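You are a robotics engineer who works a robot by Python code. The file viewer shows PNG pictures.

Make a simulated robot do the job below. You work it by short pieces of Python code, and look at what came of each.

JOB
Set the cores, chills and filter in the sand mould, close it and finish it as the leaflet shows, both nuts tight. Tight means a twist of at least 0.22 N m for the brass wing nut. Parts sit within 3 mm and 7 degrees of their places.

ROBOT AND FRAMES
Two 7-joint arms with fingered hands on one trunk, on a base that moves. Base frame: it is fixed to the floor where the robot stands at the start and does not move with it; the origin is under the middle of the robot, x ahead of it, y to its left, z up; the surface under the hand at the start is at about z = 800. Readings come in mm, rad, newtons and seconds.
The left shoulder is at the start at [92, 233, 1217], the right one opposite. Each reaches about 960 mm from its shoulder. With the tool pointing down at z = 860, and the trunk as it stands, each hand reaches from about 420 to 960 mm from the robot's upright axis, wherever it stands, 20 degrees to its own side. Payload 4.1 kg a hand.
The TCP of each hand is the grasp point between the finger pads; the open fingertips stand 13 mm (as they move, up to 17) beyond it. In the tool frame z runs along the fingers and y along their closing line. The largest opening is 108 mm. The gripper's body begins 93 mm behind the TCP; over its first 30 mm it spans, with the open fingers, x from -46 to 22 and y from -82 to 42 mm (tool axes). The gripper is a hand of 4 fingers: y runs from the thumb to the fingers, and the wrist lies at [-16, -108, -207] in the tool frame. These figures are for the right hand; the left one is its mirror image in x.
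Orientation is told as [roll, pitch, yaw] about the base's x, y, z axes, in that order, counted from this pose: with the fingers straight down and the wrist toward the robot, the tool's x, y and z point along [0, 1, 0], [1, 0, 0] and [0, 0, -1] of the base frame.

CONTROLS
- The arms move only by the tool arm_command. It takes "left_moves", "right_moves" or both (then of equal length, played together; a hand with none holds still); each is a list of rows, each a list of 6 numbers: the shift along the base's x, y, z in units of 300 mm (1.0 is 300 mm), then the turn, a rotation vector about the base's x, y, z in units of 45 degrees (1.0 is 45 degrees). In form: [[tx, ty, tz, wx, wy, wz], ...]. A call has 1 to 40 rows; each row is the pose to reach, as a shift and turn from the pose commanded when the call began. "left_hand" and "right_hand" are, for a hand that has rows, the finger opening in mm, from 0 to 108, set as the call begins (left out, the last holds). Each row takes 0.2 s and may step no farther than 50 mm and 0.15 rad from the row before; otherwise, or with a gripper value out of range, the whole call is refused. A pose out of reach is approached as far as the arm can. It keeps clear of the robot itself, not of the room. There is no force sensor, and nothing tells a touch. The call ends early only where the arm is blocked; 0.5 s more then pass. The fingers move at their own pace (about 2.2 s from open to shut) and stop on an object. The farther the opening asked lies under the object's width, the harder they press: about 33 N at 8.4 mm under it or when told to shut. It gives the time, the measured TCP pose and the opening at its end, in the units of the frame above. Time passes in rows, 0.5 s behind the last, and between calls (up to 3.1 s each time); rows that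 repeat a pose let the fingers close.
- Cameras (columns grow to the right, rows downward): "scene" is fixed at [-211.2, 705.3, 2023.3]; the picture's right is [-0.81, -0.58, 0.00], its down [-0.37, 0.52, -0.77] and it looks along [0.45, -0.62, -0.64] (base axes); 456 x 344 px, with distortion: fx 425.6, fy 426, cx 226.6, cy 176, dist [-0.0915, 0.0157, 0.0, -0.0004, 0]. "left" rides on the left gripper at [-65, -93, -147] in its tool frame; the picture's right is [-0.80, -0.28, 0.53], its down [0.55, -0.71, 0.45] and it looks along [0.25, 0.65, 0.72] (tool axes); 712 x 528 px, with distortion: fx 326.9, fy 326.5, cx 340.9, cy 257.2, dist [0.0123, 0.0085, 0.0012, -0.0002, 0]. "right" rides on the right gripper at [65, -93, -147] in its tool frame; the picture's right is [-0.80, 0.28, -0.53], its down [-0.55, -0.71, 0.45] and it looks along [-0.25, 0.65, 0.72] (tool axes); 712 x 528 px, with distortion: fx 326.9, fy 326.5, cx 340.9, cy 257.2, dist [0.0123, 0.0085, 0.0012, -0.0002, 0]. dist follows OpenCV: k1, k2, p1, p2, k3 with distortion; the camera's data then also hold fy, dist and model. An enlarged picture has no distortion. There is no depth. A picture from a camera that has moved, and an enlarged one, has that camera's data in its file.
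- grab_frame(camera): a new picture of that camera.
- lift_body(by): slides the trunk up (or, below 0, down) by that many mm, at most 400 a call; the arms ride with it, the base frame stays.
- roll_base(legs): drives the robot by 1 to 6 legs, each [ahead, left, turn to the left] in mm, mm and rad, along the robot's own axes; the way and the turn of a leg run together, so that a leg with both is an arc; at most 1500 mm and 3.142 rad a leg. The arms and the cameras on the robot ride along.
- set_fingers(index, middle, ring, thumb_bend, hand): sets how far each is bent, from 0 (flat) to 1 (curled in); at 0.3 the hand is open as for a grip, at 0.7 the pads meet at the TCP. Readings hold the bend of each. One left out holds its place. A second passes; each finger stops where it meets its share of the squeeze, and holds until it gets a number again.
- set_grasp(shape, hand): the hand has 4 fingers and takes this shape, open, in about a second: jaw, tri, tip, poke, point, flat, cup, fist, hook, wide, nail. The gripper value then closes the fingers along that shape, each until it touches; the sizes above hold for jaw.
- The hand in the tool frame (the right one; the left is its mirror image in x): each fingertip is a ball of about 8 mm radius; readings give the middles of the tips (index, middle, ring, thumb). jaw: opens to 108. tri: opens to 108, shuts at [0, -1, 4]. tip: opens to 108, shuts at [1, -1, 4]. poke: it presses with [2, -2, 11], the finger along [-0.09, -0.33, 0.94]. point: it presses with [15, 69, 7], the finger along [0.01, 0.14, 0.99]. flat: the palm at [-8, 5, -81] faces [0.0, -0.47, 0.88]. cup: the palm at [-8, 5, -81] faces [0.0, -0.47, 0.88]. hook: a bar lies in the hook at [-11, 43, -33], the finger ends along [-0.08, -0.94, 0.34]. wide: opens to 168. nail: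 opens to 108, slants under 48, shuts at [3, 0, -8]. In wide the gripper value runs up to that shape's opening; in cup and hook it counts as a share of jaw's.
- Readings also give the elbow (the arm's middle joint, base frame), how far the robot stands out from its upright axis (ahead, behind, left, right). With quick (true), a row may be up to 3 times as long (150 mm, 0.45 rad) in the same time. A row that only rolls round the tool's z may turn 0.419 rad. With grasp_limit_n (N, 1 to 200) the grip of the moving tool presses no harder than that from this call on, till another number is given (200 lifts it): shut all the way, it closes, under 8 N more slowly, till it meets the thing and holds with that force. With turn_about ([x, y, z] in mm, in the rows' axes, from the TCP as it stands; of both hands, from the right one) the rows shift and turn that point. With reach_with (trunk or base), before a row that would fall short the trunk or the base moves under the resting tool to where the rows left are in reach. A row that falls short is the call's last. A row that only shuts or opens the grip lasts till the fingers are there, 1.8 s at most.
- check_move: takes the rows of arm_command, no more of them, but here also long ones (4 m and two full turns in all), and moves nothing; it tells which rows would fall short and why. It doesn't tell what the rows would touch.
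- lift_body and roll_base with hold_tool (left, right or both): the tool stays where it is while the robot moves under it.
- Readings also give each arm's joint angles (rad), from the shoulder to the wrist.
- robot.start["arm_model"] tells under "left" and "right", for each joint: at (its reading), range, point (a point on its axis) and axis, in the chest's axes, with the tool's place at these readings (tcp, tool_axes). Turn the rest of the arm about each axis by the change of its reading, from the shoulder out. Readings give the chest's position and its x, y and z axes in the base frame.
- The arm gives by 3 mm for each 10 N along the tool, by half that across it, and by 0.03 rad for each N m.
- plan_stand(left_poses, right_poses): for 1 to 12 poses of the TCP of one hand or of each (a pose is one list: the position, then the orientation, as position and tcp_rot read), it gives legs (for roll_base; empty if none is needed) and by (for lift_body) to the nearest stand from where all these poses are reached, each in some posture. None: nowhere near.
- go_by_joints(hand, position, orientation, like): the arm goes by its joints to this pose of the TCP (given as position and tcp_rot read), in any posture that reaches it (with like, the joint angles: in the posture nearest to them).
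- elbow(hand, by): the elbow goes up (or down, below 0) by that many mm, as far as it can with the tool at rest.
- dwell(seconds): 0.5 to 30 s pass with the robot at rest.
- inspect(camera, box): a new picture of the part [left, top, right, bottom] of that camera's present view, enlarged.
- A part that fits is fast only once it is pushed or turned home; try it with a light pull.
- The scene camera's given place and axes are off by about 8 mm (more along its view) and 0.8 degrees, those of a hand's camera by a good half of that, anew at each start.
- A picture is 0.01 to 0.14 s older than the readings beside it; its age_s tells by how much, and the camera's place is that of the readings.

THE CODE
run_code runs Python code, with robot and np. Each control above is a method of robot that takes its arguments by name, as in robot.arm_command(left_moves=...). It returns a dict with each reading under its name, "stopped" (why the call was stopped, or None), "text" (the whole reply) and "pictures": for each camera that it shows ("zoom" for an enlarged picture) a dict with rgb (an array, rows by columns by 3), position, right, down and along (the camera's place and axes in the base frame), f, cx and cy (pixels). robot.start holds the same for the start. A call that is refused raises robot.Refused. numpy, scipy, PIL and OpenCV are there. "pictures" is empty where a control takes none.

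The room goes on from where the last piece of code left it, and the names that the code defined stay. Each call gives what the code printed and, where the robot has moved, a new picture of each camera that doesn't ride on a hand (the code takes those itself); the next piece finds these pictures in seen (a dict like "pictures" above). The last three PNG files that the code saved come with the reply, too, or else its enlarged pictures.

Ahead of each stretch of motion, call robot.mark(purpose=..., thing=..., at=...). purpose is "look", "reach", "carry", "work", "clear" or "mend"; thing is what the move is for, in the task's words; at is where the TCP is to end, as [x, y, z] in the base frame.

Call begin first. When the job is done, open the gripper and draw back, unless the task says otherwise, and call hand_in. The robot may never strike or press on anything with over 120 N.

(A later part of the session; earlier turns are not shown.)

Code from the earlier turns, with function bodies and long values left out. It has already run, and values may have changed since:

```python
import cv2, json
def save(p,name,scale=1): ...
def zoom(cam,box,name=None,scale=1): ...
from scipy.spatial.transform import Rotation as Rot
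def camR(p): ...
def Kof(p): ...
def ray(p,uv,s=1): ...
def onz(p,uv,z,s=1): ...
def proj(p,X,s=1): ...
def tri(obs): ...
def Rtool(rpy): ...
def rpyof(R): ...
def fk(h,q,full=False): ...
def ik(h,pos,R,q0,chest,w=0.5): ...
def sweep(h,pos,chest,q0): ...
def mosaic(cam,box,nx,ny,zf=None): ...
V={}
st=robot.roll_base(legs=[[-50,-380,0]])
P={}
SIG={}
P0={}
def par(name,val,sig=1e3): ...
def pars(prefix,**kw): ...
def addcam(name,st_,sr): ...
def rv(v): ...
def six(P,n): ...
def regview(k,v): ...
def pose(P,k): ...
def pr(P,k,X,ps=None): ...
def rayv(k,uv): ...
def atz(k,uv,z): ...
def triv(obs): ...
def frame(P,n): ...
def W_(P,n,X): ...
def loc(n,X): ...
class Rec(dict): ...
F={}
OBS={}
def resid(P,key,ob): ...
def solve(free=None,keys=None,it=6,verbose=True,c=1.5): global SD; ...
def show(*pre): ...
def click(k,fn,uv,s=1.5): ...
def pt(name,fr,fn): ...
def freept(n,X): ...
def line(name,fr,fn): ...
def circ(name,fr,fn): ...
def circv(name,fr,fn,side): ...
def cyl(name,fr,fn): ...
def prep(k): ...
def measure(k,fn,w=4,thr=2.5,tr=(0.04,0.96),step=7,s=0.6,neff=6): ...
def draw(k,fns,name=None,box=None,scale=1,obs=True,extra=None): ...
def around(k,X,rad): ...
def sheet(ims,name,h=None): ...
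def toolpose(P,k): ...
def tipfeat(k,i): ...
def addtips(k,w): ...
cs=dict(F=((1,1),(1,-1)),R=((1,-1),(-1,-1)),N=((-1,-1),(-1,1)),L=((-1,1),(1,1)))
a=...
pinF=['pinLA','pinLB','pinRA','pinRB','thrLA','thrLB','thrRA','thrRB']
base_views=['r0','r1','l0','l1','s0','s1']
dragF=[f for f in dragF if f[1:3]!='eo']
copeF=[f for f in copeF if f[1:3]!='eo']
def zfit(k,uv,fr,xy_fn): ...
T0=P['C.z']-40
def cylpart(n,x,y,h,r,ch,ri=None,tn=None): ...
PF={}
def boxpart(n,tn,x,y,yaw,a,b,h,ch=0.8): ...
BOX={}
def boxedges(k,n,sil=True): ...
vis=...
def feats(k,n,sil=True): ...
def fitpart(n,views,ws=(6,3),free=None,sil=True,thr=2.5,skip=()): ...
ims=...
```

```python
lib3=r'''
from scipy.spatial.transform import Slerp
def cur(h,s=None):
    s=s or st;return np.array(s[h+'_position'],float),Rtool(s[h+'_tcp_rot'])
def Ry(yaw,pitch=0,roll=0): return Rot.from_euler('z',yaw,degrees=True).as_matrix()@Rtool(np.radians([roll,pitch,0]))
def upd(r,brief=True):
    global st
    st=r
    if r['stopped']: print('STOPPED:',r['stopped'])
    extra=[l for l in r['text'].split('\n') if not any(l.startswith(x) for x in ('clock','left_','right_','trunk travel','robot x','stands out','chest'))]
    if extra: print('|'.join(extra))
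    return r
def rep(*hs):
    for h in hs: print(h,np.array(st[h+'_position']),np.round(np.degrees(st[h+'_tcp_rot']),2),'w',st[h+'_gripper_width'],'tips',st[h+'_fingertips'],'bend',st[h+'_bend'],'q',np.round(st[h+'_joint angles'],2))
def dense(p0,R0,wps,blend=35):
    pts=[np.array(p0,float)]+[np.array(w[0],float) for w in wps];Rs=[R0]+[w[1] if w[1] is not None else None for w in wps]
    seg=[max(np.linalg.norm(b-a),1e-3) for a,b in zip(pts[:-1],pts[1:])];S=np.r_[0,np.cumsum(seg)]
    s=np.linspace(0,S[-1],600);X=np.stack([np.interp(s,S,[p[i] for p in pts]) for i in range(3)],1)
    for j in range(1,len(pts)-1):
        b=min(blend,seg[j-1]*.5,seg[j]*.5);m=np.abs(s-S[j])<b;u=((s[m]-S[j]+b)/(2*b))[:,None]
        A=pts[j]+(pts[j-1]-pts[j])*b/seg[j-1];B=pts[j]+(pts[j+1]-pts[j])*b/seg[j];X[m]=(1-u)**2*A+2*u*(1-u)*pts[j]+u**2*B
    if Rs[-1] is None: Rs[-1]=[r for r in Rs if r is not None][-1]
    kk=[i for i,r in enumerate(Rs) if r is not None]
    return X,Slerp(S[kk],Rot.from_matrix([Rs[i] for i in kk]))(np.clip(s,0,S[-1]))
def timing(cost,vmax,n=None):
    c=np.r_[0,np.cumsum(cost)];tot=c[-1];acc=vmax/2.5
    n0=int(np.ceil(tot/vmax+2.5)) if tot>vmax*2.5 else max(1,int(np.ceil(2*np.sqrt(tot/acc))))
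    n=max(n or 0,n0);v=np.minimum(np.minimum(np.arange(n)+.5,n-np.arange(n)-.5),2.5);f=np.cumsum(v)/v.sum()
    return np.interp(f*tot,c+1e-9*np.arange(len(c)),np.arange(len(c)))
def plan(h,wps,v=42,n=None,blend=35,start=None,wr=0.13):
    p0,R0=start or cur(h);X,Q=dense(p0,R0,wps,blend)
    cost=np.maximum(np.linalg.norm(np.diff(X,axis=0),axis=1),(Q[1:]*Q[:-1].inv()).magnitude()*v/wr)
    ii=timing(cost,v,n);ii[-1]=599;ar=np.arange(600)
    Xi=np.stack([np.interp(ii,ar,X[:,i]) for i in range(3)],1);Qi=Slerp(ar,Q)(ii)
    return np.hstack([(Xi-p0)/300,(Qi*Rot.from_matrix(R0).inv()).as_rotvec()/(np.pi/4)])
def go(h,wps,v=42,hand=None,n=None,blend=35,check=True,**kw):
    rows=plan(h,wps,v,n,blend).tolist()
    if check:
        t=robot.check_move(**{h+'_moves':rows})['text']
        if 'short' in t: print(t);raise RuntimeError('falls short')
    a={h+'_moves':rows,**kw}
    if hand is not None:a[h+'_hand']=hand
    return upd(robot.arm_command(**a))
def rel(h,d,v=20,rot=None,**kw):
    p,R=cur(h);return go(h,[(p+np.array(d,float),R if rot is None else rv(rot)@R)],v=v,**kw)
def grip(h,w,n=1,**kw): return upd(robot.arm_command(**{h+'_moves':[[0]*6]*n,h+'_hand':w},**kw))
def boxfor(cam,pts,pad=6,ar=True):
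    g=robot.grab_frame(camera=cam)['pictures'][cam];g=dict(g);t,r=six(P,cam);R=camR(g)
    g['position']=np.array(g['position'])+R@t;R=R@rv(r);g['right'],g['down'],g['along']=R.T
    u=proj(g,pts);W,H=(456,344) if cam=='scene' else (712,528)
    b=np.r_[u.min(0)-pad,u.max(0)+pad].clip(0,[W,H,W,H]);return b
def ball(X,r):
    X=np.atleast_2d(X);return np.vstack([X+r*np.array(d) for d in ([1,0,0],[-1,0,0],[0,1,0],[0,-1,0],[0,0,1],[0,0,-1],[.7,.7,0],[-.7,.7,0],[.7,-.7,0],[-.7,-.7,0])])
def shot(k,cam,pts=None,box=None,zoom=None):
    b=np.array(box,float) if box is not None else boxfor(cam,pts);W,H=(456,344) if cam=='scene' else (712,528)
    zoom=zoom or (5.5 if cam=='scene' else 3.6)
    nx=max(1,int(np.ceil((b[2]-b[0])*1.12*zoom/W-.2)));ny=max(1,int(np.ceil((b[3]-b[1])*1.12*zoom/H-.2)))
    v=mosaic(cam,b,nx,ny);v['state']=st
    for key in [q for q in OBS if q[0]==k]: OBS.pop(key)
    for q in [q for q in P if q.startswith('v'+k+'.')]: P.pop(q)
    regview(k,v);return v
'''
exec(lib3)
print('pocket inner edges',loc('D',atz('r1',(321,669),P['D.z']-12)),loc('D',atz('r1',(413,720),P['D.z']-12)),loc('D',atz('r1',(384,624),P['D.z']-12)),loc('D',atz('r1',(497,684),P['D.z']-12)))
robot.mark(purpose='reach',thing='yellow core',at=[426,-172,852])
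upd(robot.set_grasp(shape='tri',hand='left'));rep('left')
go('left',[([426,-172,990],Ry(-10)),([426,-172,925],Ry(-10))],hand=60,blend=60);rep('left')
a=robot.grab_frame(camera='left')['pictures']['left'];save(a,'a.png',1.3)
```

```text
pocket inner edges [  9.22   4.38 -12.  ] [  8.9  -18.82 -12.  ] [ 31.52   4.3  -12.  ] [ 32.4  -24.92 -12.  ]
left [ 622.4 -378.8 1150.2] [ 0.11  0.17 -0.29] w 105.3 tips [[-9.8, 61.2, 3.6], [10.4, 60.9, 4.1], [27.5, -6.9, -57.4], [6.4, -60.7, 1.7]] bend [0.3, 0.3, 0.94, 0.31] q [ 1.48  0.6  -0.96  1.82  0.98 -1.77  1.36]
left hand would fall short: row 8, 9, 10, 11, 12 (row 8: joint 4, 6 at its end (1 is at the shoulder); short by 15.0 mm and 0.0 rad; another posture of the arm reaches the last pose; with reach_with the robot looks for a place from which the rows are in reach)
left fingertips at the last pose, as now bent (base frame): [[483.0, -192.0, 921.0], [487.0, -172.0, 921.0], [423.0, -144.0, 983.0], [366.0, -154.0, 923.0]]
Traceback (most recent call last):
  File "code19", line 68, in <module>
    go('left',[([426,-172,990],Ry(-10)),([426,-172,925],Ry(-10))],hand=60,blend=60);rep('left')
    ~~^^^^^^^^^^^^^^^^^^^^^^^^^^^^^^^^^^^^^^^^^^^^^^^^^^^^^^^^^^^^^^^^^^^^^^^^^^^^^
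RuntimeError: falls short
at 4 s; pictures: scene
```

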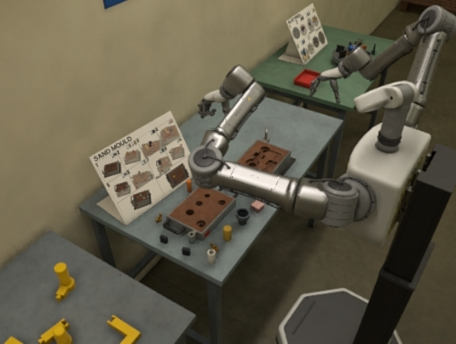

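```python
def chk(h,wps,**kw):
    p0,R0=cur(h);rows=[np.r_[(np.array(p)-p0)/300,Rot.from_matrix(R@R0.T).as_rotvec()/(np.pi/4)].tolist() for p,R in wps]
    t=robot.check_move(**{h+'_moves':rows})['text'];return t.split('\n')[0]
print(chk('left',[([426,-172,970],Ry(-45)),([426,-172,852],Ry(-45)),([426,-172,960],Ry(-45)),([555,-538,980],Ry(-30)),([555,-538,895],Ry(-30))]))
go('left',[([426,-172,975],Ry(-45)),([426,-172,915],Ry(-45))],hand=60,blend=60);rep('left')
a=robot.grab_frame(camera='left')['pictures']['left'];save(a,'a.png',1.3)
```

```text
every row is in reach
left joints allow a turn about the tool's z of: [4.014, -0.698]
left [ 426.8 -173.8  913.4] [ -0.17  -0.11 -45.03] w 60.4 tips [[-9.1, 37.1, 4.4], [9.8, 36.8, 3.9], [27.6, -7.2, -60.1], [3.8, -38.6, 3.4]] bend [0.48, 0.48, 0.95, 0.48] q [ 0.26  0.64 -0.22  2.48  0.88 -1.67  0.16]
at 8 s; pictures: scene, a.png
```

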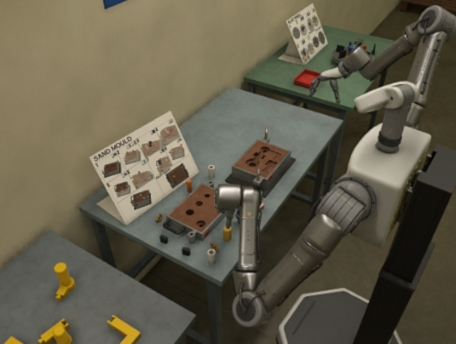

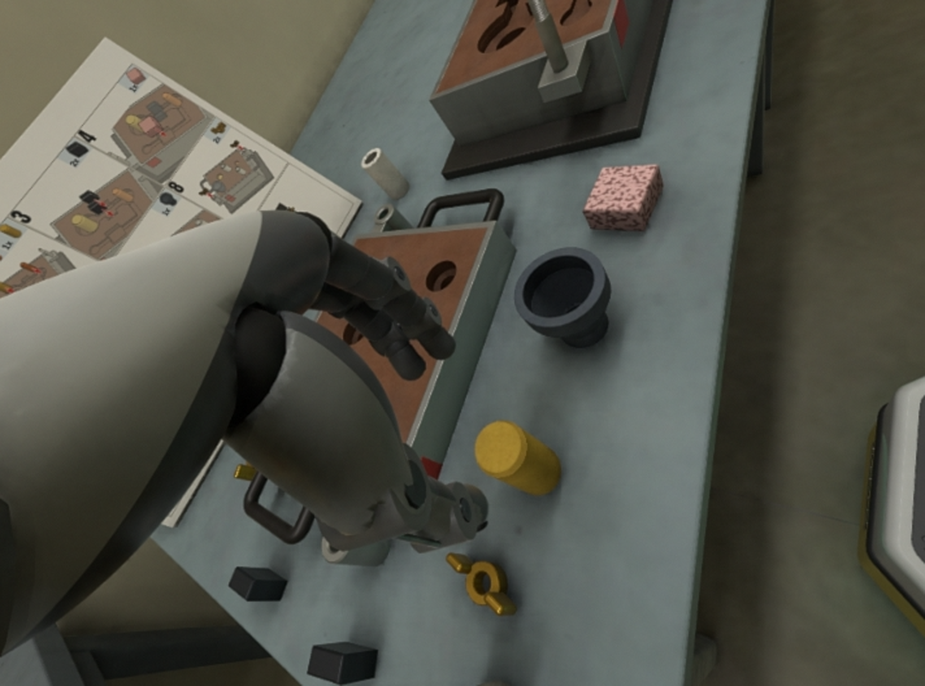

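```python
print(st['left_elbow'],st['chest position'])
shot('l2','left',box=[160,0,530,528],zoom=3.2)
V['l2']['rgb'].shape
shot('s2','scene',box=[195,120,300,215])
draw('l2',copeF+dragF+pinF+sum([feats('l2',n) for n in vis],[]),'a.png',scale=0.8)
print(V['l2']['rgb'].shape)
```

```text
[147.5, 76.9, 906.0] [-50.1, -378.8, 1198.2]
(1836, 1348, 3)
at 8 s; pictures: a.png
```

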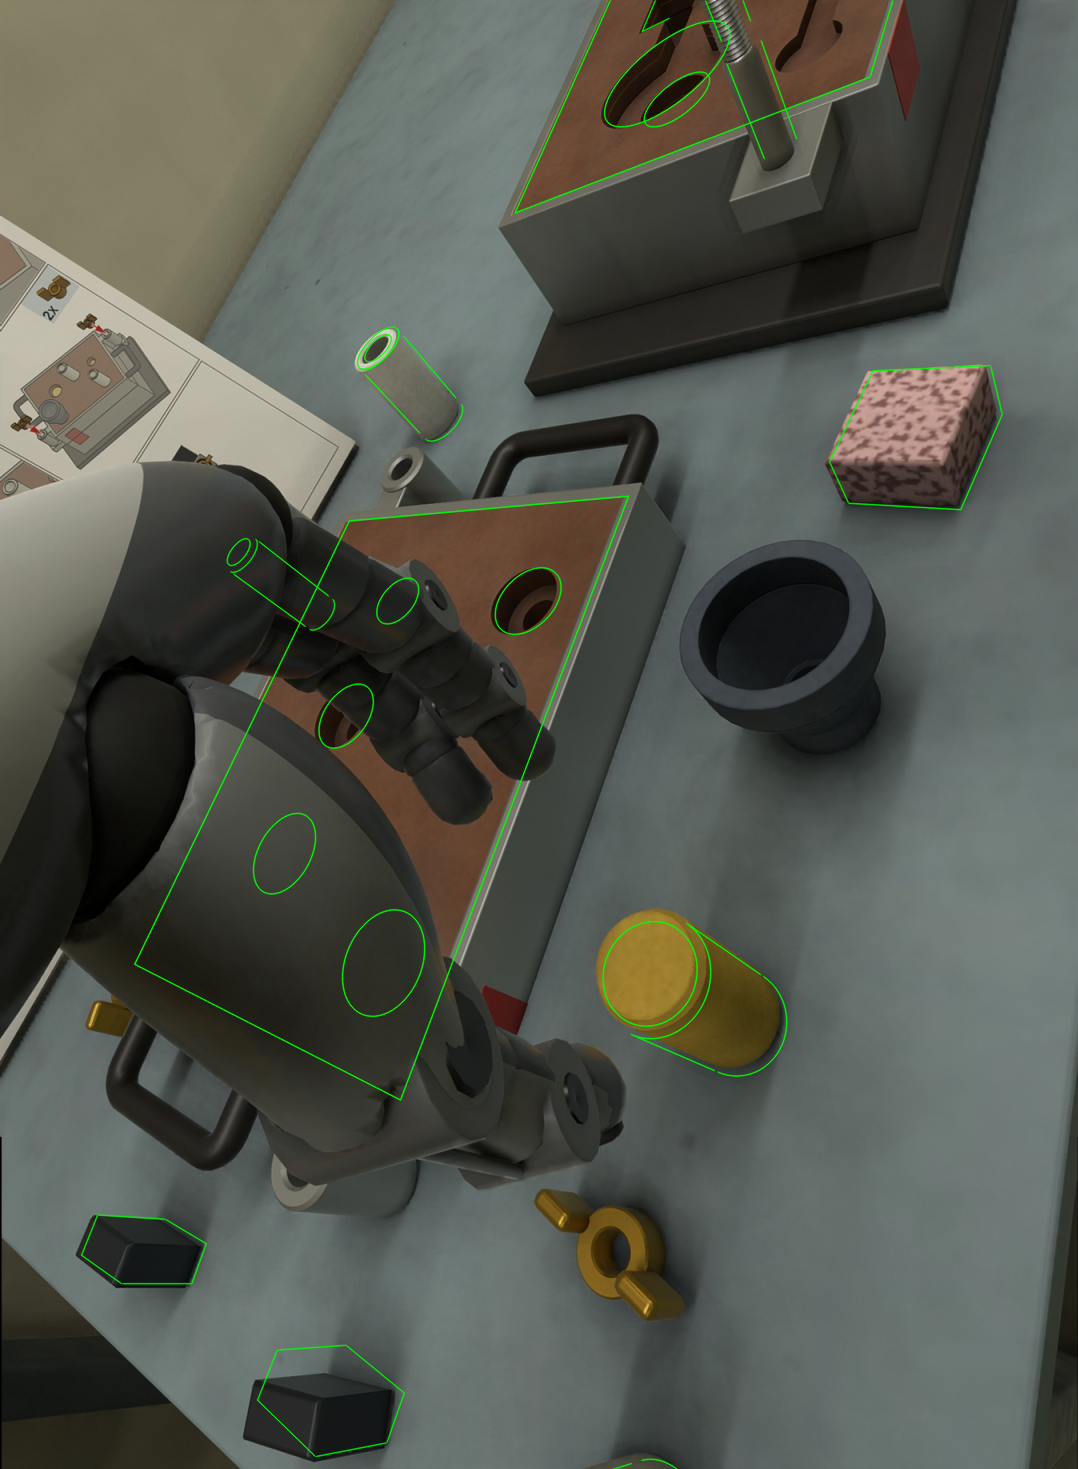

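```python
def setmask(k,polys,scale=1):
    V[k]['mask']=[[(x/scale,y/scale) for x,y in p] for p in polys]
    for q in ('lin','ok'): V[k].pop(q,None)
setmask('l2',[[(0,480),(150,450),(280,470),(450,560),(565,740),(530,795),(490,835),(430,830),(470,960),(520,1030),(630,1040),(635,1150),(480,1200),(300,1190),(0,1000)]],0.8)
print(triv([('l2',(255/.8,1382/.8)),('s1',(191,683))]))
cc=[atz('l2',np.array(uv)/.8,831) for uv in [(255,1382),(322,1374),(316,1460),(243,1437)]]
print([atz('l2',np.array(uv)/.8,831) for uv in [(255,1382),(320,1399),(316,1460),(243,1437)]])
print([atz('s1',uv,831) for uv in [(192,683),(232,688),(229,701),(188,697)]])
```

```text
(array([520.61, -25.88, 831.53]), [0.39, 0.39])
[array([521.6 , -25.53, 831.  ]), array([496.66, -34.54, 831.  ]), array([490.23, -22.92, 831.  ]), array([517.75, -13.05, 831.  ])]
[array([519.91, -26.4 , 831.  ]), array([493.67, -39.47, 831.  ]), array([487.78, -29.  , 831.  ]), array([513.82, -14.87, 831.  ])]
at 8 s; pictures: none, as the robot has not moved
```

```python
P['c2.x'],P['c2.y'],P['c2.yaw']=503.8,-27.4,115
for n in vis:
    SIG[n+'.z']=1.5
P['c2.z']=P0['c2.z']=831;P0['ye.z']=860.5
for w in (6,3):
    for fn in ['CesN','CesR','h2e','DesL','DesN','DesF','pinLA','pinLB','pyE']: measure('l2',fn,w=w)
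    solve(free=lambda q:q.startswith('vl2.'),keys=[k for k in OBS if k[0]=='l2'],it=3,verbose=False)
for fn in dragF+pinF+copeF[4:]: measure('s2',fn,w=2,s=.4)
for i in (0,1): measure('l2',tipfeat('l2',i),w=6,tr=(.3,.7),step=4,s=1,neff=4)
vis['ye']+=['l2'];vis['c1']+=['l2'];vis['c2']+=['l2'];vis['fi']+=['l2'];vis['sl1']+=['l2']
for n in ('ye','c1','c2','fi','sl1'): fitpart(n,vis[n],ws=(10,6,3))
solve(it=3)
for n in ('ye','c1','c2','fi','sl1'): fitpart(n,vis[n],ws=(3,))
solve(it=3)
show('scene.','left.','right.','vl2.','or.','ye.','sl1.','sl2.','sl.','c1.','c2.','ch.','fi.','fl.','D.','C.')
ims=[draw(k,feats(k,n),box=around(k,W_(P,n,[0,0,-15]),38),scale=3 if k[0]=='s' else 1) for k,n in [('l2','ye'),('l2','c2'),('s1','c2'),('l2','fi')]]
sheet(ims,'a.png',300)
```

```text
n 5382 median |r| 0.429 90% 1.44
n 5381 median |r| 0.423 90% 1.33
scene. tx -0.34(1.51)  rx -1.92(0.55)  ty 3.34(0.99)  ry -4.56(0.88)  tz 16.45(1.43)  rz 3.06(0.71)
left. tx 2.82(0.26)  rx -7.94(1.04)  ty 0.84(0.30)  ry -12.89(0.96)  tz -2.27(0.55)  rz 1.32(0.97)
right. tx 3.32(0.33)  rx 5.63(1.08)  ty -2.92(0.29)  ry -0.42(1.10)  tz -0.16(0.70)  rz 7.66(1.08)
vl2. tx -0.12(0.36)  rx -0.85(0.84)  ty -0.16(0.37)  ry 0.70(0.84)  tz -0.89(0.30)  rz -0.99(0.71)
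or. x 715.17(0.55)  y -298.30(0.33)  z 860.55(0.48)  roll 0.00(-1.00)  pitch 0.00(-1.00)  r 10.14(0.04)  h 59.17(0.23)  ch 2.46(0.07)  ri 0.00(-1.00)
ye. x 427.57(0.52)  y -173.61(0.38)  z 859.49(0.53)  roll 0.00(-1.00)  pitch 0.00(-1.00)  r 15.17(0.04)  h 58.85(0.28)  ch 2.25(0.07)  ri 0.00(-1.00)
sl1. x 697.02(0.57)  y -427.69(0.31)  z 855.94(0.49)  roll 0.00(-1.00)  pitch 0.00(-1.00)
sl2. x 408.33(0.93)  y -51.19(1.10)  z 856.35(1.46)  roll 0.00(-1.00)  pitch 0.00(-1.00)
sl. r 13.97(0.03)  h 54.39(0.16)  ch 0.03(0.06)  ri 8.86(0.06)
c1. x 609.94(0.57)  y -22.14(0.43)  z 832.65(0.49)  yaw 95.37(0.23)  roll 0.00(-1.00)  pitch 0.00(-1.00)
c2. x 504.70(0.56)  y -25.81(0.43)  z 832.48(0.49)  yaw 109.01(0.23)  roll 0.00(-1.00)  pitch 0.00(-1.00)
ch. a 7.28(0.03)  b 14.29(0.03)  h 30.19(0.12)
fi. x 423.63(0.50)  y -375.98(0.34)  z 824.67(0.49)  yaw -5.91(0.19)  roll 0.00(-1.00)  pitch 0.00(-1.00)
fl. a 20.31(0.04)  b 20.33(0.05)  h 24.19(0.18)
D. x 538.98(0.58)  y -589.59(0.33)  z 873.72(0.47)  yaw 3.77(0.06)
C. x 586.61(0.51)  y -221.65(0.32)  z 841.43(0.47)  yaw 1.95(0.06)
at 8 s; pictures: a.png
```

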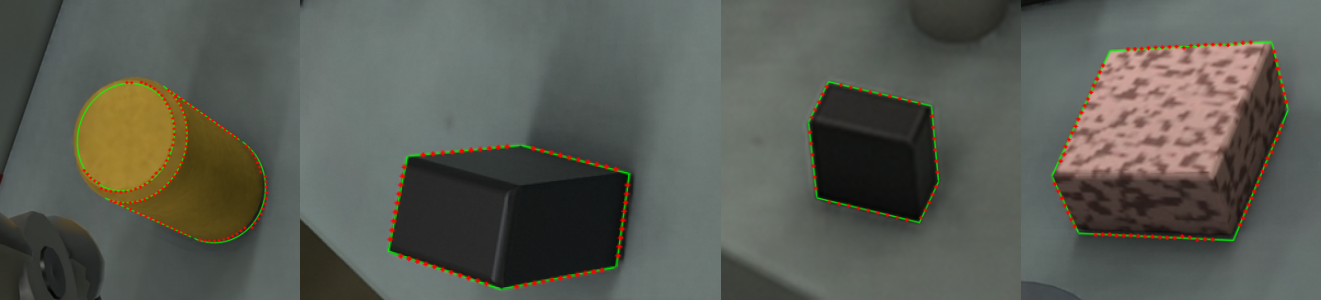

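```python
def at_tool(X,R,off): return np.array(X,float)-R@np.array(off,float)
R=Ry(-45);tgt=at_tool([P['ye.x'],P['ye.y'],851],R,[0.5,0.3,0])
robot.mark(purpose='reach',thing='yellow core',at=tgt.tolist())
go('left',[(tgt,R)],v=25);rep('left')
grip('left',0,grasp_limit_n=12);rep('left')
shot('l3','left',pts=ball([[P['ye.x'],P['ye.y'],850],[P['ye.x'],P['ye.y'],810]],30))
draw('l3',feats('l3','ye')+[tipfeat('l3',i) for i in (0,1,3)],'a.png')
```

```text
left joints allow a turn about the tool's z of: [4.014, -1.571]
left [ 426.6 -171.7  851.4] [  0.11   0.   -45.15] w 60.4 tips [[-9.1, 37.1, 4.4], [9.8, 36.8, 3.9], [27.6, -7.2, -60.1], [3.8, -38.6, 3.4]] bend [0.48, 0.48, 0.95, 0.48] q [ 0.14  0.61 -0.3   2.4   0.76 -1.53  0.05]
left joints allow a turn about the tool's z of: [4.014, -1.571]
left [ 426.5 -171.6  851.7] [  0.23   0.   -45.15] w 0.0 tips [[-8.8, 2.9, 4.5], [9.8, 2.3, 4.0], [27.3, -6.3, -62.4], [-1.4, -6.0, 2.6]] bend [0.7, 0.71, 0.96, 0.7] q [ 0.14  0.61 -0.3   2.4   0.76 -1.53  0.05]
at 12 s; pictures: scene, a.png
```

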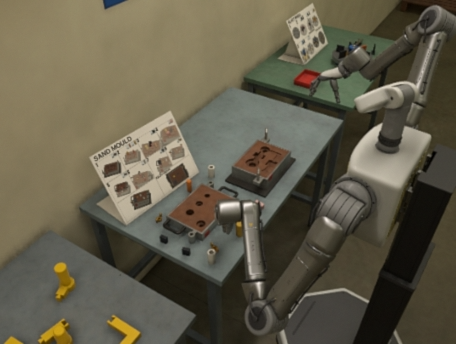

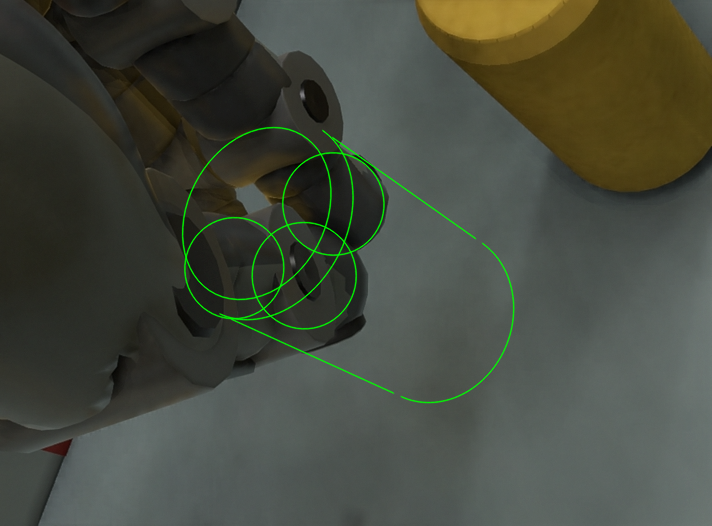

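```python
print(st['clock'])
a=robot.grab_frame(camera='left')['pictures']['left'];save(a,'a.png',1.3)
shot('s3','scene',box=[190,185,270,250]);save(V['s3'],'b.png',1.5)
```

```text
11.9
at 12 s; pictures: a.png, b.png
```

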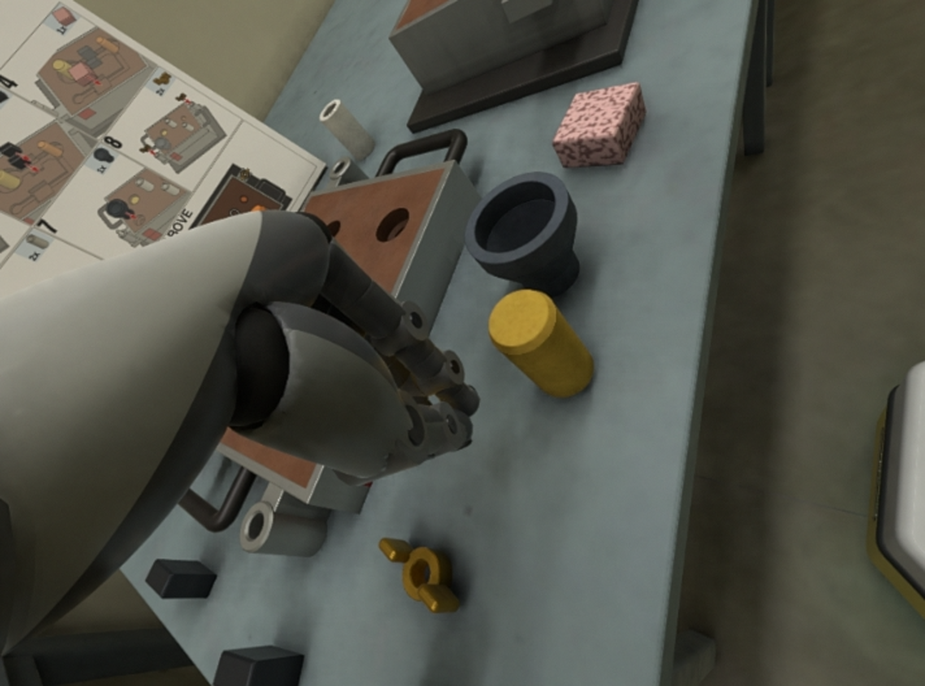

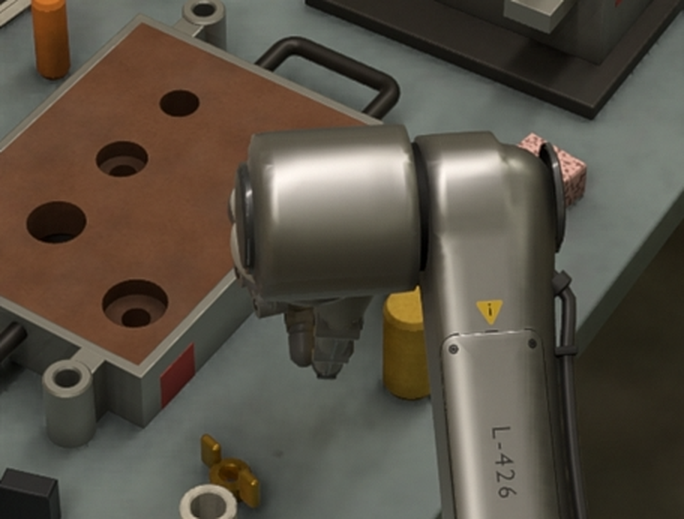

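```python
def forget(n):
    for key in [q for q in OBS if q[1] in (PF.get(n) or [f for f in F if f.startswith(n)])]: OBS.pop(key)
shot('l4','left',box=[330,20,530,330])
X=atz('l4',((np.array([522,316])/1.3-[340.9,257.2])/326.7*V['l4']['f']+[V['l4']['cx'],V['l4']['cy']]),860);print(X)
ye0=[P['ye.x'],P['ye.y']];forget('ye')
for q in ('ye.r','ye.h','ye.ch'): P0[q]=P[q];SIG[q]=0.05
P['ye.x'],P['ye.y']=X[:2];P0['ye.z']=P['ye.z']=860;SIG['ye.z']=.5
for w in (8,4):
    for fn in ['CesN','CesR','h2e']+feats('l4','fi'): measure('l4',fn,w=w)
    solve(free=lambda q:q.startswith('vl4.'),keys=[k for k in OBS if k[0]=='l4'],it=3,verbose=False)
fitpart('ye',['l4'],ws=(14,8,4));show('ye.','vl4.')
p,R=cur('left');print('moved',np.array([P['ye.x'],P['ye.y']])-ye0,'in tool',R.T@(W_(P,'ye',[0,0,0])-p))
# cup
pars('cup.',x=430,y=-280,z=853,R=29,r=23,rb=17,hb=10,h=51,roll=(0,0),pitch=(0,0))
circv('cupo','cup',lambda P:[0,0,0,P['cup.R']],1);circ('cupi','cup',lambda P:[0,0,0,P['cup.r']]);circv('cupn','cup',lambda P:[0,0,0,P['cup.R']],-1)
circv('cupl','cup',lambda P:[0,0,-P['cup.hb'],P['cup.R']],-1);circv('cupb','cup',lambda P:[0,0,-P['cup.h'],P['cup.rb']],-1)
cyl('cups','cup',lambda P:[0,0,-P['cup.h']+2,-P['cup.h']+12,P['cup.rb']])
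PF['cup']=['cupo','cupi','cupn','cupl','cupb','cupsA','cupsB']
print(triv([('l2',(783/.8,620/.8)),('s0',(547,517))]))
X=triv([('l2',(783/.8,620/.8)),('s0',(547,517))])[0];P['cup.x'],P['cup.y'],P['cup.z']=X;P['cup.h']=X[2]-801.5
ims=[draw('l4',feats('l4','ye')+PF['cup'],box=(0,330,800,1200)),draw('s0',PF['cup'],box=around('s0',W_(P,'cup',[0,0,-20]),50),scale=4)]
sheet(ims,'a.png',600)
```

```text
[ 400.76 -218.64  860.  ]
ye. x 401.26(0.22)  y -217.95(0.16)  z 859.89(0.38)  roll 0.00(-1.00)  pitch 0.00(-1.00)  r 15.13(0.04)  h 58.86(0.05)  ch 2.26(0.04)  ri 0.00(-1.00)
vl4. tx 0.05(0.29)  rx -0.69(0.84)  ty -1.06(0.26)  ry 0.73(0.80)  tz -0.84(0.25)  rz -0.23(0.83)
moved [-26.31 -44.35] in tool [-50.55  15.06  -8.39]
(array([ 430.78, -282.03,  846.62]), [1.48, 1.48])
at 12 s; pictures: a.png
```

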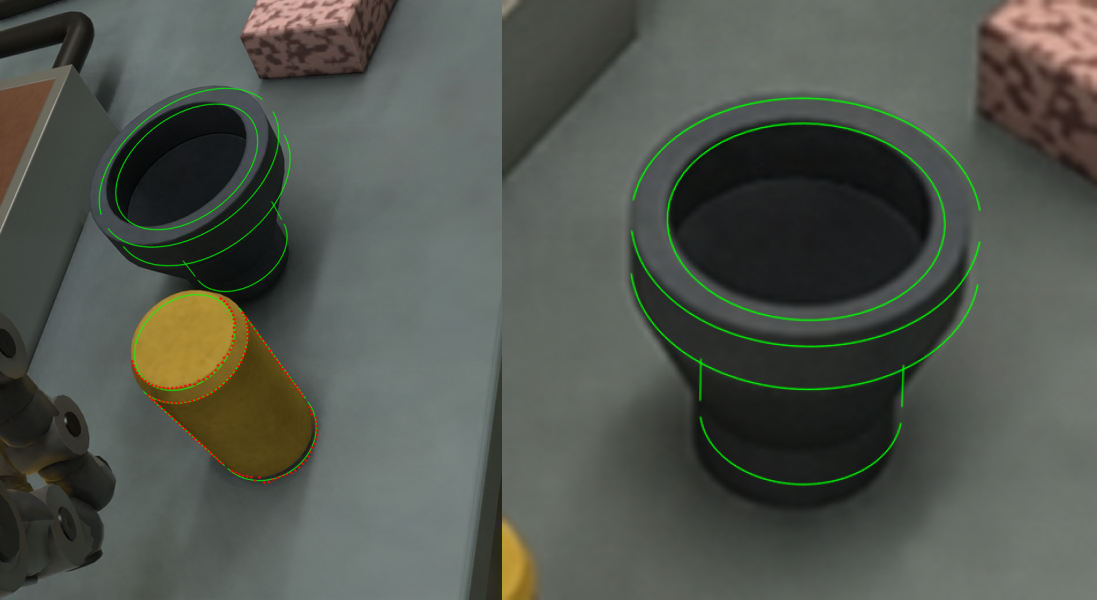

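```python
P['cup.x'],P['cup.y'],P['cup.z'],P['cup.h'],P['cup.R'],P['cup.r']=432,-280,847.5,47,28.5,22
for w in (10,6,3):
    keys=[]
    for k in ('l2','l4','s0','s1'):
        for fn in PF['cup']:
            if k=='l4' and fn=='cupb': continue
            if measure(k,fn,w=w*(.5 if k[0]=='s' else 1),thr=1.5,s=.7): keys.append((k,fn))
    solve(free=lambda q:q.startswith('cup.'),keys=keys,it=3,verbose=False)
show('cup.')
robot.mark(purpose='mend',thing='yellow core',at=[401,-218,880])
upd(robot.lift_body(by=100));rep('left')
R=Ry(-22);tgt=at_tool([P['ye.x'],P['ye.y'],851],R,[1.0,0.3,0])
print(chk('left',[(tgt+[0,0,50],R),(tgt,R),(tgt+[0,0,60],R),([450,-300,970],R),([555,-538,980],R),([555,-538,895],R)]))
go('left',[(tgt+[0,0,60],R),(tgt+[0,0,25],R)],hand=46,v=30);rep('left');print(st['left_elbow'])
shot('l5','left',pts=ball([[P['ye.x'],P['ye.y'],850],[P['ye.x'],P['ye.y'],810],[431,-270,840]],30))
draw('l5',feats('l5','ye')+PF['cup']+[tipfeat('l5',i) for i in (0,1,3)],'a.png',scale=.7)
```

```text
cup. x 428.29(0.13)  y -276.18(0.14)  z 854.86(0.19)  R 28.04(0.05)  r 21.93(0.06)  rb 16.97(0.05)  hb 13.20(0.13)  h 53.05(0.21)  roll 0.00(-1.00)  pitch 0.00(-1.00)
left [ 426.4 -172.3  952.3] [  0.23   0.   -45.15] w 0.0 tips [[-8.4, 4.1, 4.4], [9.6, 1.1, 2.6], [26.9, -5.1, -71.2], [-2.1, -5.0, 2.2]] bend [0.7, 0.72, 1.0, 0.71] q [ 0.14  0.61 -0.3   2.4   0.75 -1.54  0.04]
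every row is in reach
left joints allow a turn about the tool's z of: [5.236, -1.222]
left [ 399.8 -219.2  874.6] [  0.17  -0.06 -22.12] w 45.5 tips [[-9.1, 30.2, 4.1], [9.0, 31.3, 3.3], [26.5, -8.1, -60.4], [3.5, -30.9, 2.5]] bend [0.53, 0.53, 0.95, 0.54] q [-0.02  0.38 -0.55  2.33  0.13 -1.46  0.33]
[42.3, -13.6, 934.7]
at 16 s; pictures: scene, a.png
```

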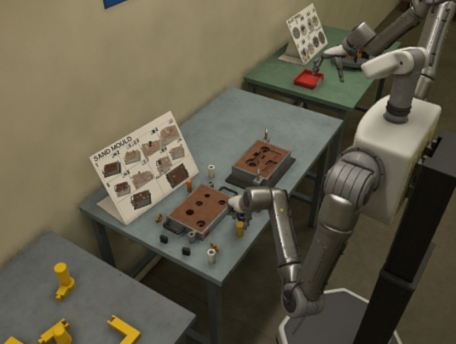

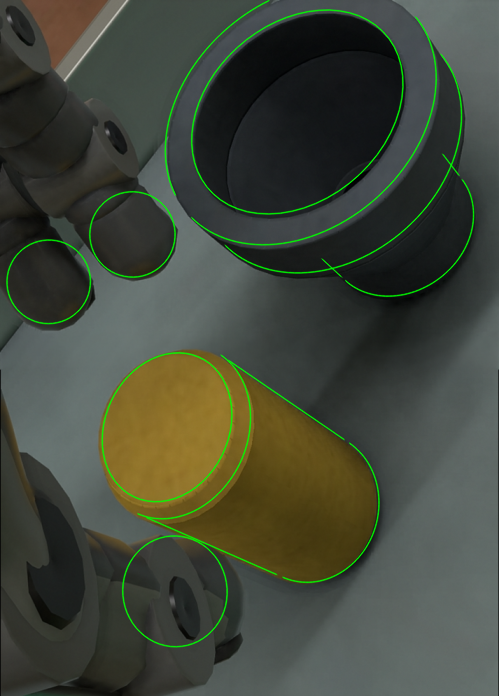

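```python
fitpart('ye',['l5'],ws=(4,),free=lambda q:q.startswith('vl5.t'));show('vl5.')
R=Ry(-12);tgt=at_tool([P['ye.x'],P['ye.y'],851],R,[1.0,0.3,0])
robot.mark(purpose='mend',thing='yellow core',at=tgt.tolist())
go('left',[(tgt+[0,0,14],R),(tgt,R)],v=15,blend=5);rep('left')
p,Rr=cur('left');print('core in tool',Rr.T@(W_(P,'ye',[0,0,0])-p))
grip('left',25.5,grasp_limit_n=12);rep('left')
shot('l6','left',pts=ball([[P['ye.x'],P['ye.y'],850],[P['ye.x'],P['ye.y'],810]],30))
draw('l6',feats('l6','ye')+[tipfeat('l6',i) for i in (0,1,3)],'a.png')
```

```text
vl5. tx 0.03(0.18)  rx 0.00(-1.00)  ty -0.23(0.06)  ry 0.00(-1.00)  tz 0.08(0.33)  rz 0.00(-1.00)
left joints allow a turn about the tool's z of: [5.411, -0.873]
left [ 401.4 -219.5  853.2] [ -0.4    0.11 -11.52] w 45.5 tips [[-9.1, 30.2, 4.1], [9.0, 31.3, 3.3], [26.5, -8.1, -60.4], [3.5, -30.9, 2.5]] bend [0.53, 0.53, 0.95, 0.54] q [-0.07  0.3  -0.56  2.26 -0.04 -1.44  0.44]
core in tool [ 1.44 -0.46 -6.7 ]
left joints allow a turn about the tool's z of: [5.411, -0.873]
left [ 401.6 -219.3  853.4] [ -0.4   0.  -11.4] w 26.8 tips [[-8.9, 19.1, 3.9], [9.0, 20.7, 4.3], [26.9, -7.6, -65.3], [0.8, -20.3, 1.6]] bend [0.62, 0.61, 0.98, 0.6] q [-0.07  0.3  -0.56  2.26 -0.04 -1.44  0.44]
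at 19 s; pictures: scene, a.png
```

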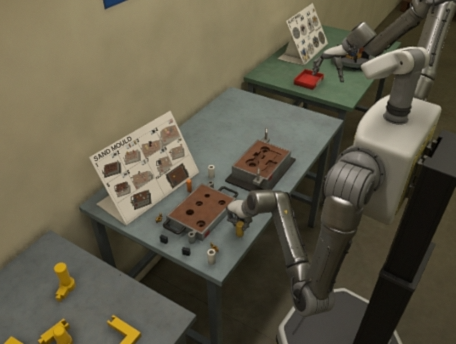

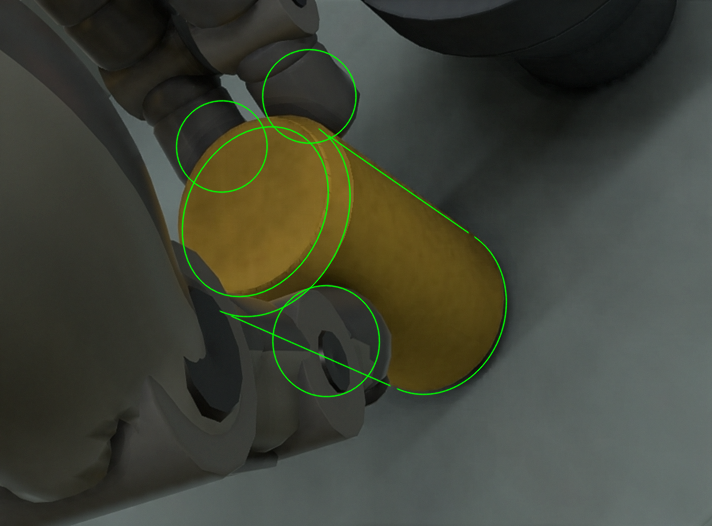

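```python
robot.mark(purpose='carry',thing='yellow core',at=[555,-538,900])
p,R=cur('left')
go('left',[(p+[0,0,40],R),(p+[8,0,70],R)],v=22);rep('left')
def heldinit(n,h,off,yaw=0):
    p,R=cur(h);X=p+R@np.array(off,float);forget(n)
    for a,x in zip('xyz',X): P[n+'.'+a]=P0[n+'.'+a]=x;SIG[n+'.'+a]=2
    for a in ('roll','pitch'): P[n+'.'+a]=P0[n+'.'+a]=0;SIG[n+'.'+a]=4
def intool(n,k):
    p,R=toolpose(P,k);o,Rn=frame(P,n);return R.T@(o-p),R.T@Rn
def setheld(n,p,R,rel_,sig=(1,1)):
    X=p+R@rel_[0];Rn=R@rel_[1];forget(n)
    zc=Rn[:,2];ax=np.cross([0,0,1],zc);an=np.arcsin(np.linalg.norm(ax));tv=ax/max(np.linalg.norm(ax),1e-9)*an
    vals=dict(x=X[0],y=X[1],z=X[2],roll=np.degrees(tv[0]),pitch=np.degrees(tv[1]))
    if n+'.yaw' in P: M=rv(tv).T@Rn;vals['yaw']=np.degrees(np.arctan2(M[1,0],M[0,0]))
    for a,x in vals.items(): P[n+'.'+a]=P0[n+'.'+a]=x;SIG[n+'.'+a]=sig[0] if a in 'xyz' else sig[1]
heldinit('ye','left',[1,1,-6.7])
X=W_(P,'ye',[[0,0,-5],[0,0,-55]])
shot('l7','left',pts=ball(X,22),zoom=4.5);shot('s7','scene',pts=ball(X,30))
sheet([draw('l7',feats('l7','ye')),draw('s7',feats('s7','ye'))],'a.png',600)
```

```text
left joints allow a turn about the tool's z of: [5.236, -1.047]
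left [ 408.9 -217.9  921.7] [ -0.4   0.  -11.4] w 23.8 tips [[-8.9, 19.4, 4.8], [10.6, 20.0, 3.6], [26.8, -6.4, -67.9], [0.7, -21.9, 3.8]] bend [0.61, 0.61, 1.0, 0.61] q [ 0.05  0.29 -0.52  2.39  0.02 -1.68  0.44]
at 20 s; pictures: scene, a.png
```

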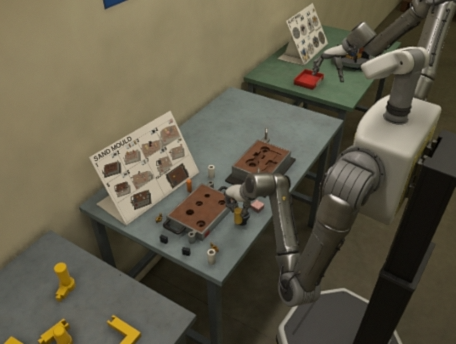

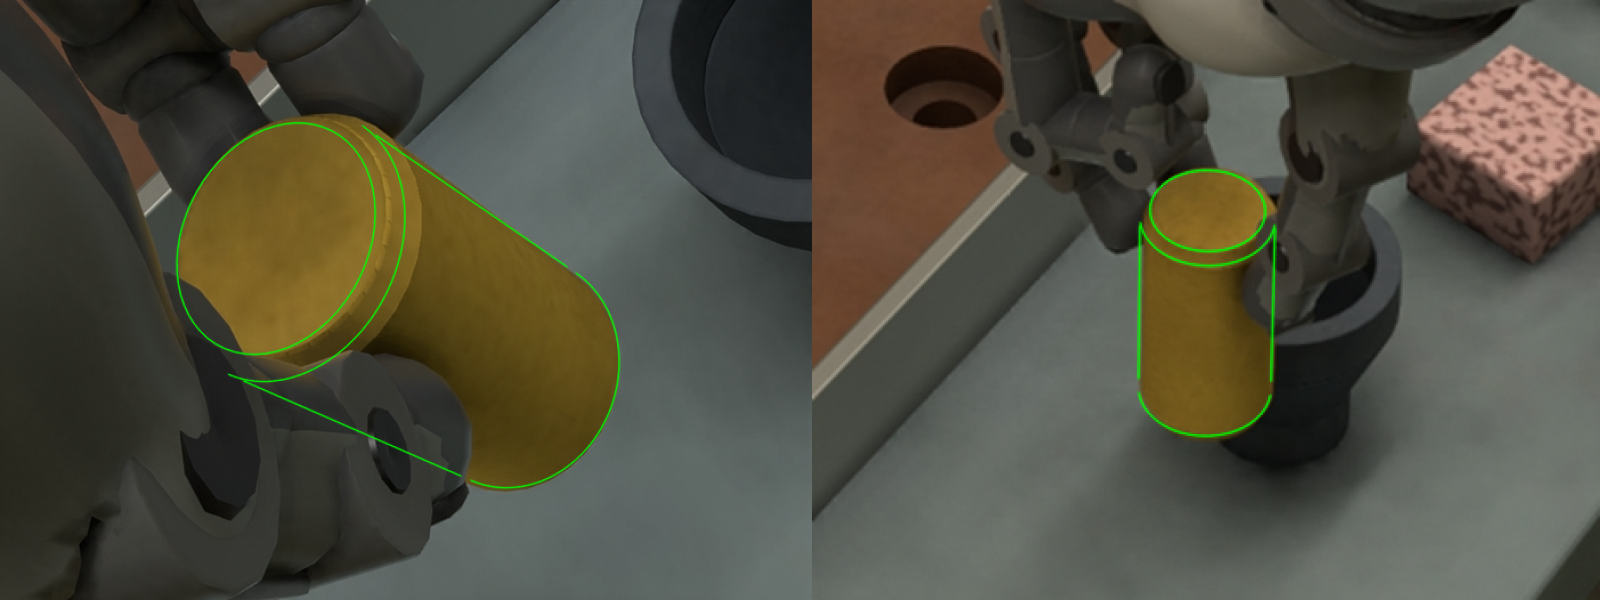

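```python
def colormask(k,kind,grow=5):
    im=cv2.GaussianBlur(V[k]['rgb'],(0,0),1.2);hsv=cv2.cvtColor(im,cv2.COLOR_RGB2HSV)
    m=dict(ye=(hsv[...,0]>16)&(hsv[...,0]<32)&(hsv[...,1]>150),orr=(hsv[...,0]>6)&(hsv[...,0]<18)&(hsv[...,1]>185))[kind]
    prep(k);V[k]['ok']&=cv2.dilate(m.astype(np.uint8),np.ones((2*grow+1,2*grow+1),np.uint8))
def handmask(k,thumb=True):
    """blank the thumb and the palm of the camera's own hand"""
    v=V[k];h=v['cam'];sx=1 if h=='right' else -1;p,R=toolpose(P,k);t=np.array(v['state'][h+'_fingertips'][3]);o,Rc=pose(P,k)
    prep(k)
    ch=[(t+[0,0,1],10.5),(t+[sx*0,-7,-17],12),(t+[sx*2,-16,-46],15),(np.array([sx*0,-42,-75]),22)]
    for (a,ra),(b,rb) in zip(ch[:-1],ch[1:]):
        for u in np.linspace(0,1,10):
            c=p+R@(a+(b-a)*u);r=ra+(rb-ra)*u;uv=pr(P,k,c)[0]
            cv2.circle(v['ok'],(int(uv[0]),int(uv[1])),int(r*v['f']/((c-o)@Rc[:,2])),0,-1)
handmask('l7')
fitpart('ye',['l7','s7'],ws=(14,7,3),free=lambda q:q in ['ye.'+a for a in ('x','y','z','roll','pitch')] or q.startswith('vl7.'));show('ye.','vl7.')
hold=intool('ye','l7');print(hold)
im=draw('l7',feats('l7','ye'));im[V['l7']['ok']==0]//=2
sheet([im,draw('s7',feats('s7','ye'),scale=1.2)],'a.png',500)
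def toolfor(X,Rn,rel_):
    R=Rn@rel_[1].T;return np.array(X)-R@rel_[0],R
def upright(R,rel_):
    """tool orientation nearest to R at which the held part stands upright"""
    zc=R@rel_[1][:,2];ax=np.cross(zc,[0,0,1]);return rv(ax/max(np.linalg.norm(ax),1e-9)*np.arcsin(np.linalg.norm(ax)))@R
Xy=W_(P,'D',[P['hy.x'],P['hy.y'],0]);print('print',Xy)
```

```text
ye. x 409.55(0.27)  y -218.01(0.34)  z 928.81(0.42)  roll 1.41(0.10)  pitch 0.22(0.16)  r 15.13(0.04)  h 58.86(0.05)  ch 2.26(0.04)  ri 0.00(-1.00)
vl7. tx -0.08(0.31)  rx -0.31(1.12)  ty 0.29(0.38)  ry 0.28(1.07)  tz -0.24(0.39)  rz 0.20(1.18)
(array([ 1.2 , -0.34, -6.27]), array([[ 0.2 ,  0.98, -0.03],
       [ 0.98, -0.2 ,  0.01],
       [ 0.  , -0.03, -1.  ]]))
print [ 555.85 -538.36  873.72]
at 20 s; pictures: a.png
```

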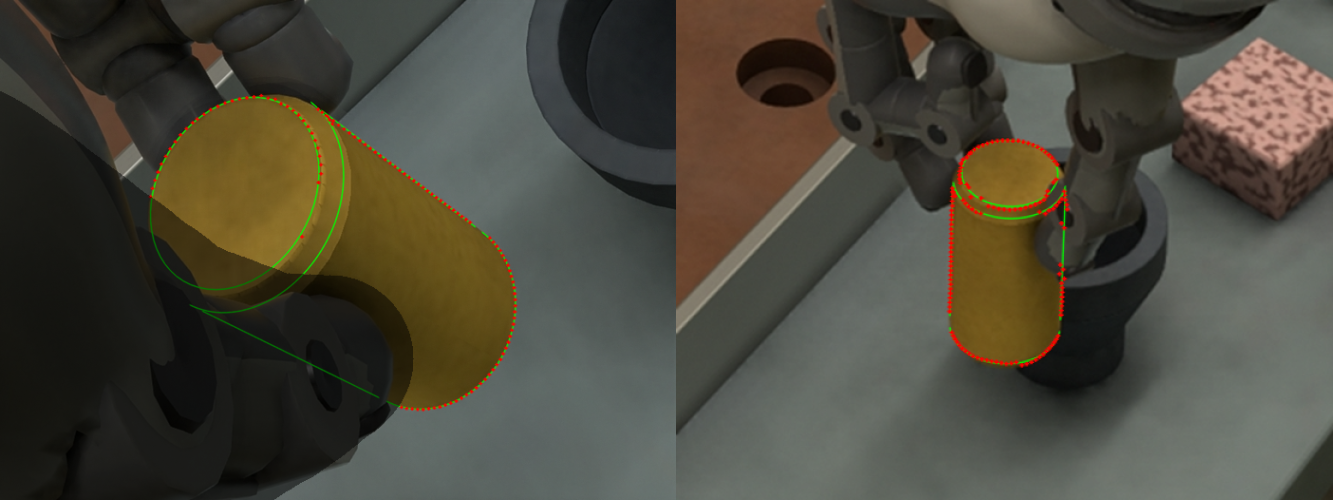

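```python
for n in ('ye','or'):
    circv(n+'f',n,lambda P,n=n:[0,0,-P[n+'.ch'],P[n+'.r']],1);circv(n+'g',n,lambda P,n=n:[0,0,0,P[n+'.r']-P[n+'.ch']],1)
    PF[n]=[n+x for x in ('sA','sB','u','b','f','g','t')]
def feats(k,n,sil=True):
    if n in BOX: return boxedges(k,n,sil)
    if n in('ye','or'):
        d=loc(n,pose(P,k)[0]);steep=d[2]>np.hypot(d[0],d[1])
        return [n+x for x in ('sA','sB','u','b','f' if steep else 'g')]
    return PF[n]
POSE=('x','y','z','roll','pitch','yaw')
def fitheld(n,views,ws=(12,6,3),**kw):
    forget(n)
    return fitpart(n,views,ws=ws,free=lambda q:q in [n+'.'+a for a in POSE] or any(q.startswith('v'+k+'.') for k in views),**kw)
fitheld('ye',['l7','s7']);show('ye.','vl7.')
hold=intool('ye','l7');print(hold)
sheet([draw('l7',feats('l7','ye')),draw('s7',feats('s7','ye'),scale=1.2)],'a.png',400)
R=upright(Ry(-15),hold);print(np.degrees(rpyof(R)))
tgt=np.array([Xy[0],Xy[1],P['D.z']+6+59])-R@hold[0];print(tgt)
p,R0_=cur('left')
go('left',[(p+[20,-25,75],None),(tgt+[0,0,70],R),(tgt,R)],v=42,blend=60);rep('left');print(st['left_elbow'])
setheld('ye',*cur('left'),hold)
X=np.vstack([W_(P,'ye',[[0,0,-5],[0,0,-55]]),Xy])
shot('l8','left',pts=np.vstack([ball(X,25),ball(W_(P,'D',[[20,-65,0],[-52,12,0]]),30)]),zoom=4);shot('s8','scene',pts=ball(X,40));shot('r8','right',pts=ball(X,35),zoom=5)
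sheet([draw(k,feats(k,'ye')+dragF) for k in ('l8','s8','r8')],'b.png',600)
```

```text
ye. x 409.60(0.27)  y -218.18(0.33)  z 928.70(0.40)  roll 1.42(0.11)  pitch 0.12(0.17)  r 15.13(0.04)  h 58.86(0.05)  ch 2.26(0.04)  ri 0.00(-1.00)
vl7. tx -0.08(0.31)  rx -0.36(1.12)  ty 0.10(0.37)  ry 0.30(1.07)  tz -0.03(0.38)  rz 0.09(1.18)
(array([ 1.24, -0.3 , -5.96]), array([[ 0.2 ,  0.98, -0.03],
       [ 0.98, -0.2 ,  0.01],
       [ 0.  , -0.03, -1.  ]]))
[ -1.68  -0.42 -14.99]
[ 555.82 -539.81  932.8 ]
left joints allow a turn about the tool's z of: [2.269, -1.047]
left [ 555.6 -540.6  934.6] [ -1.78  -0.4  -15.36] w 25.4 tips [[-8.9, 19.4, 4.8], [9.9, 18.3, 4.2], [27.0, -7.1, -62.2], [1.1, -22.7, 2.9]] bend [0.61, 0.61, 0.96, 0.59] q [ 0.94  0.13 -1.17  1.59  0.31 -1.44  1.22]
[343.2, -173.3, 1080.3]
at 24 s; pictures: scene, a.png
```

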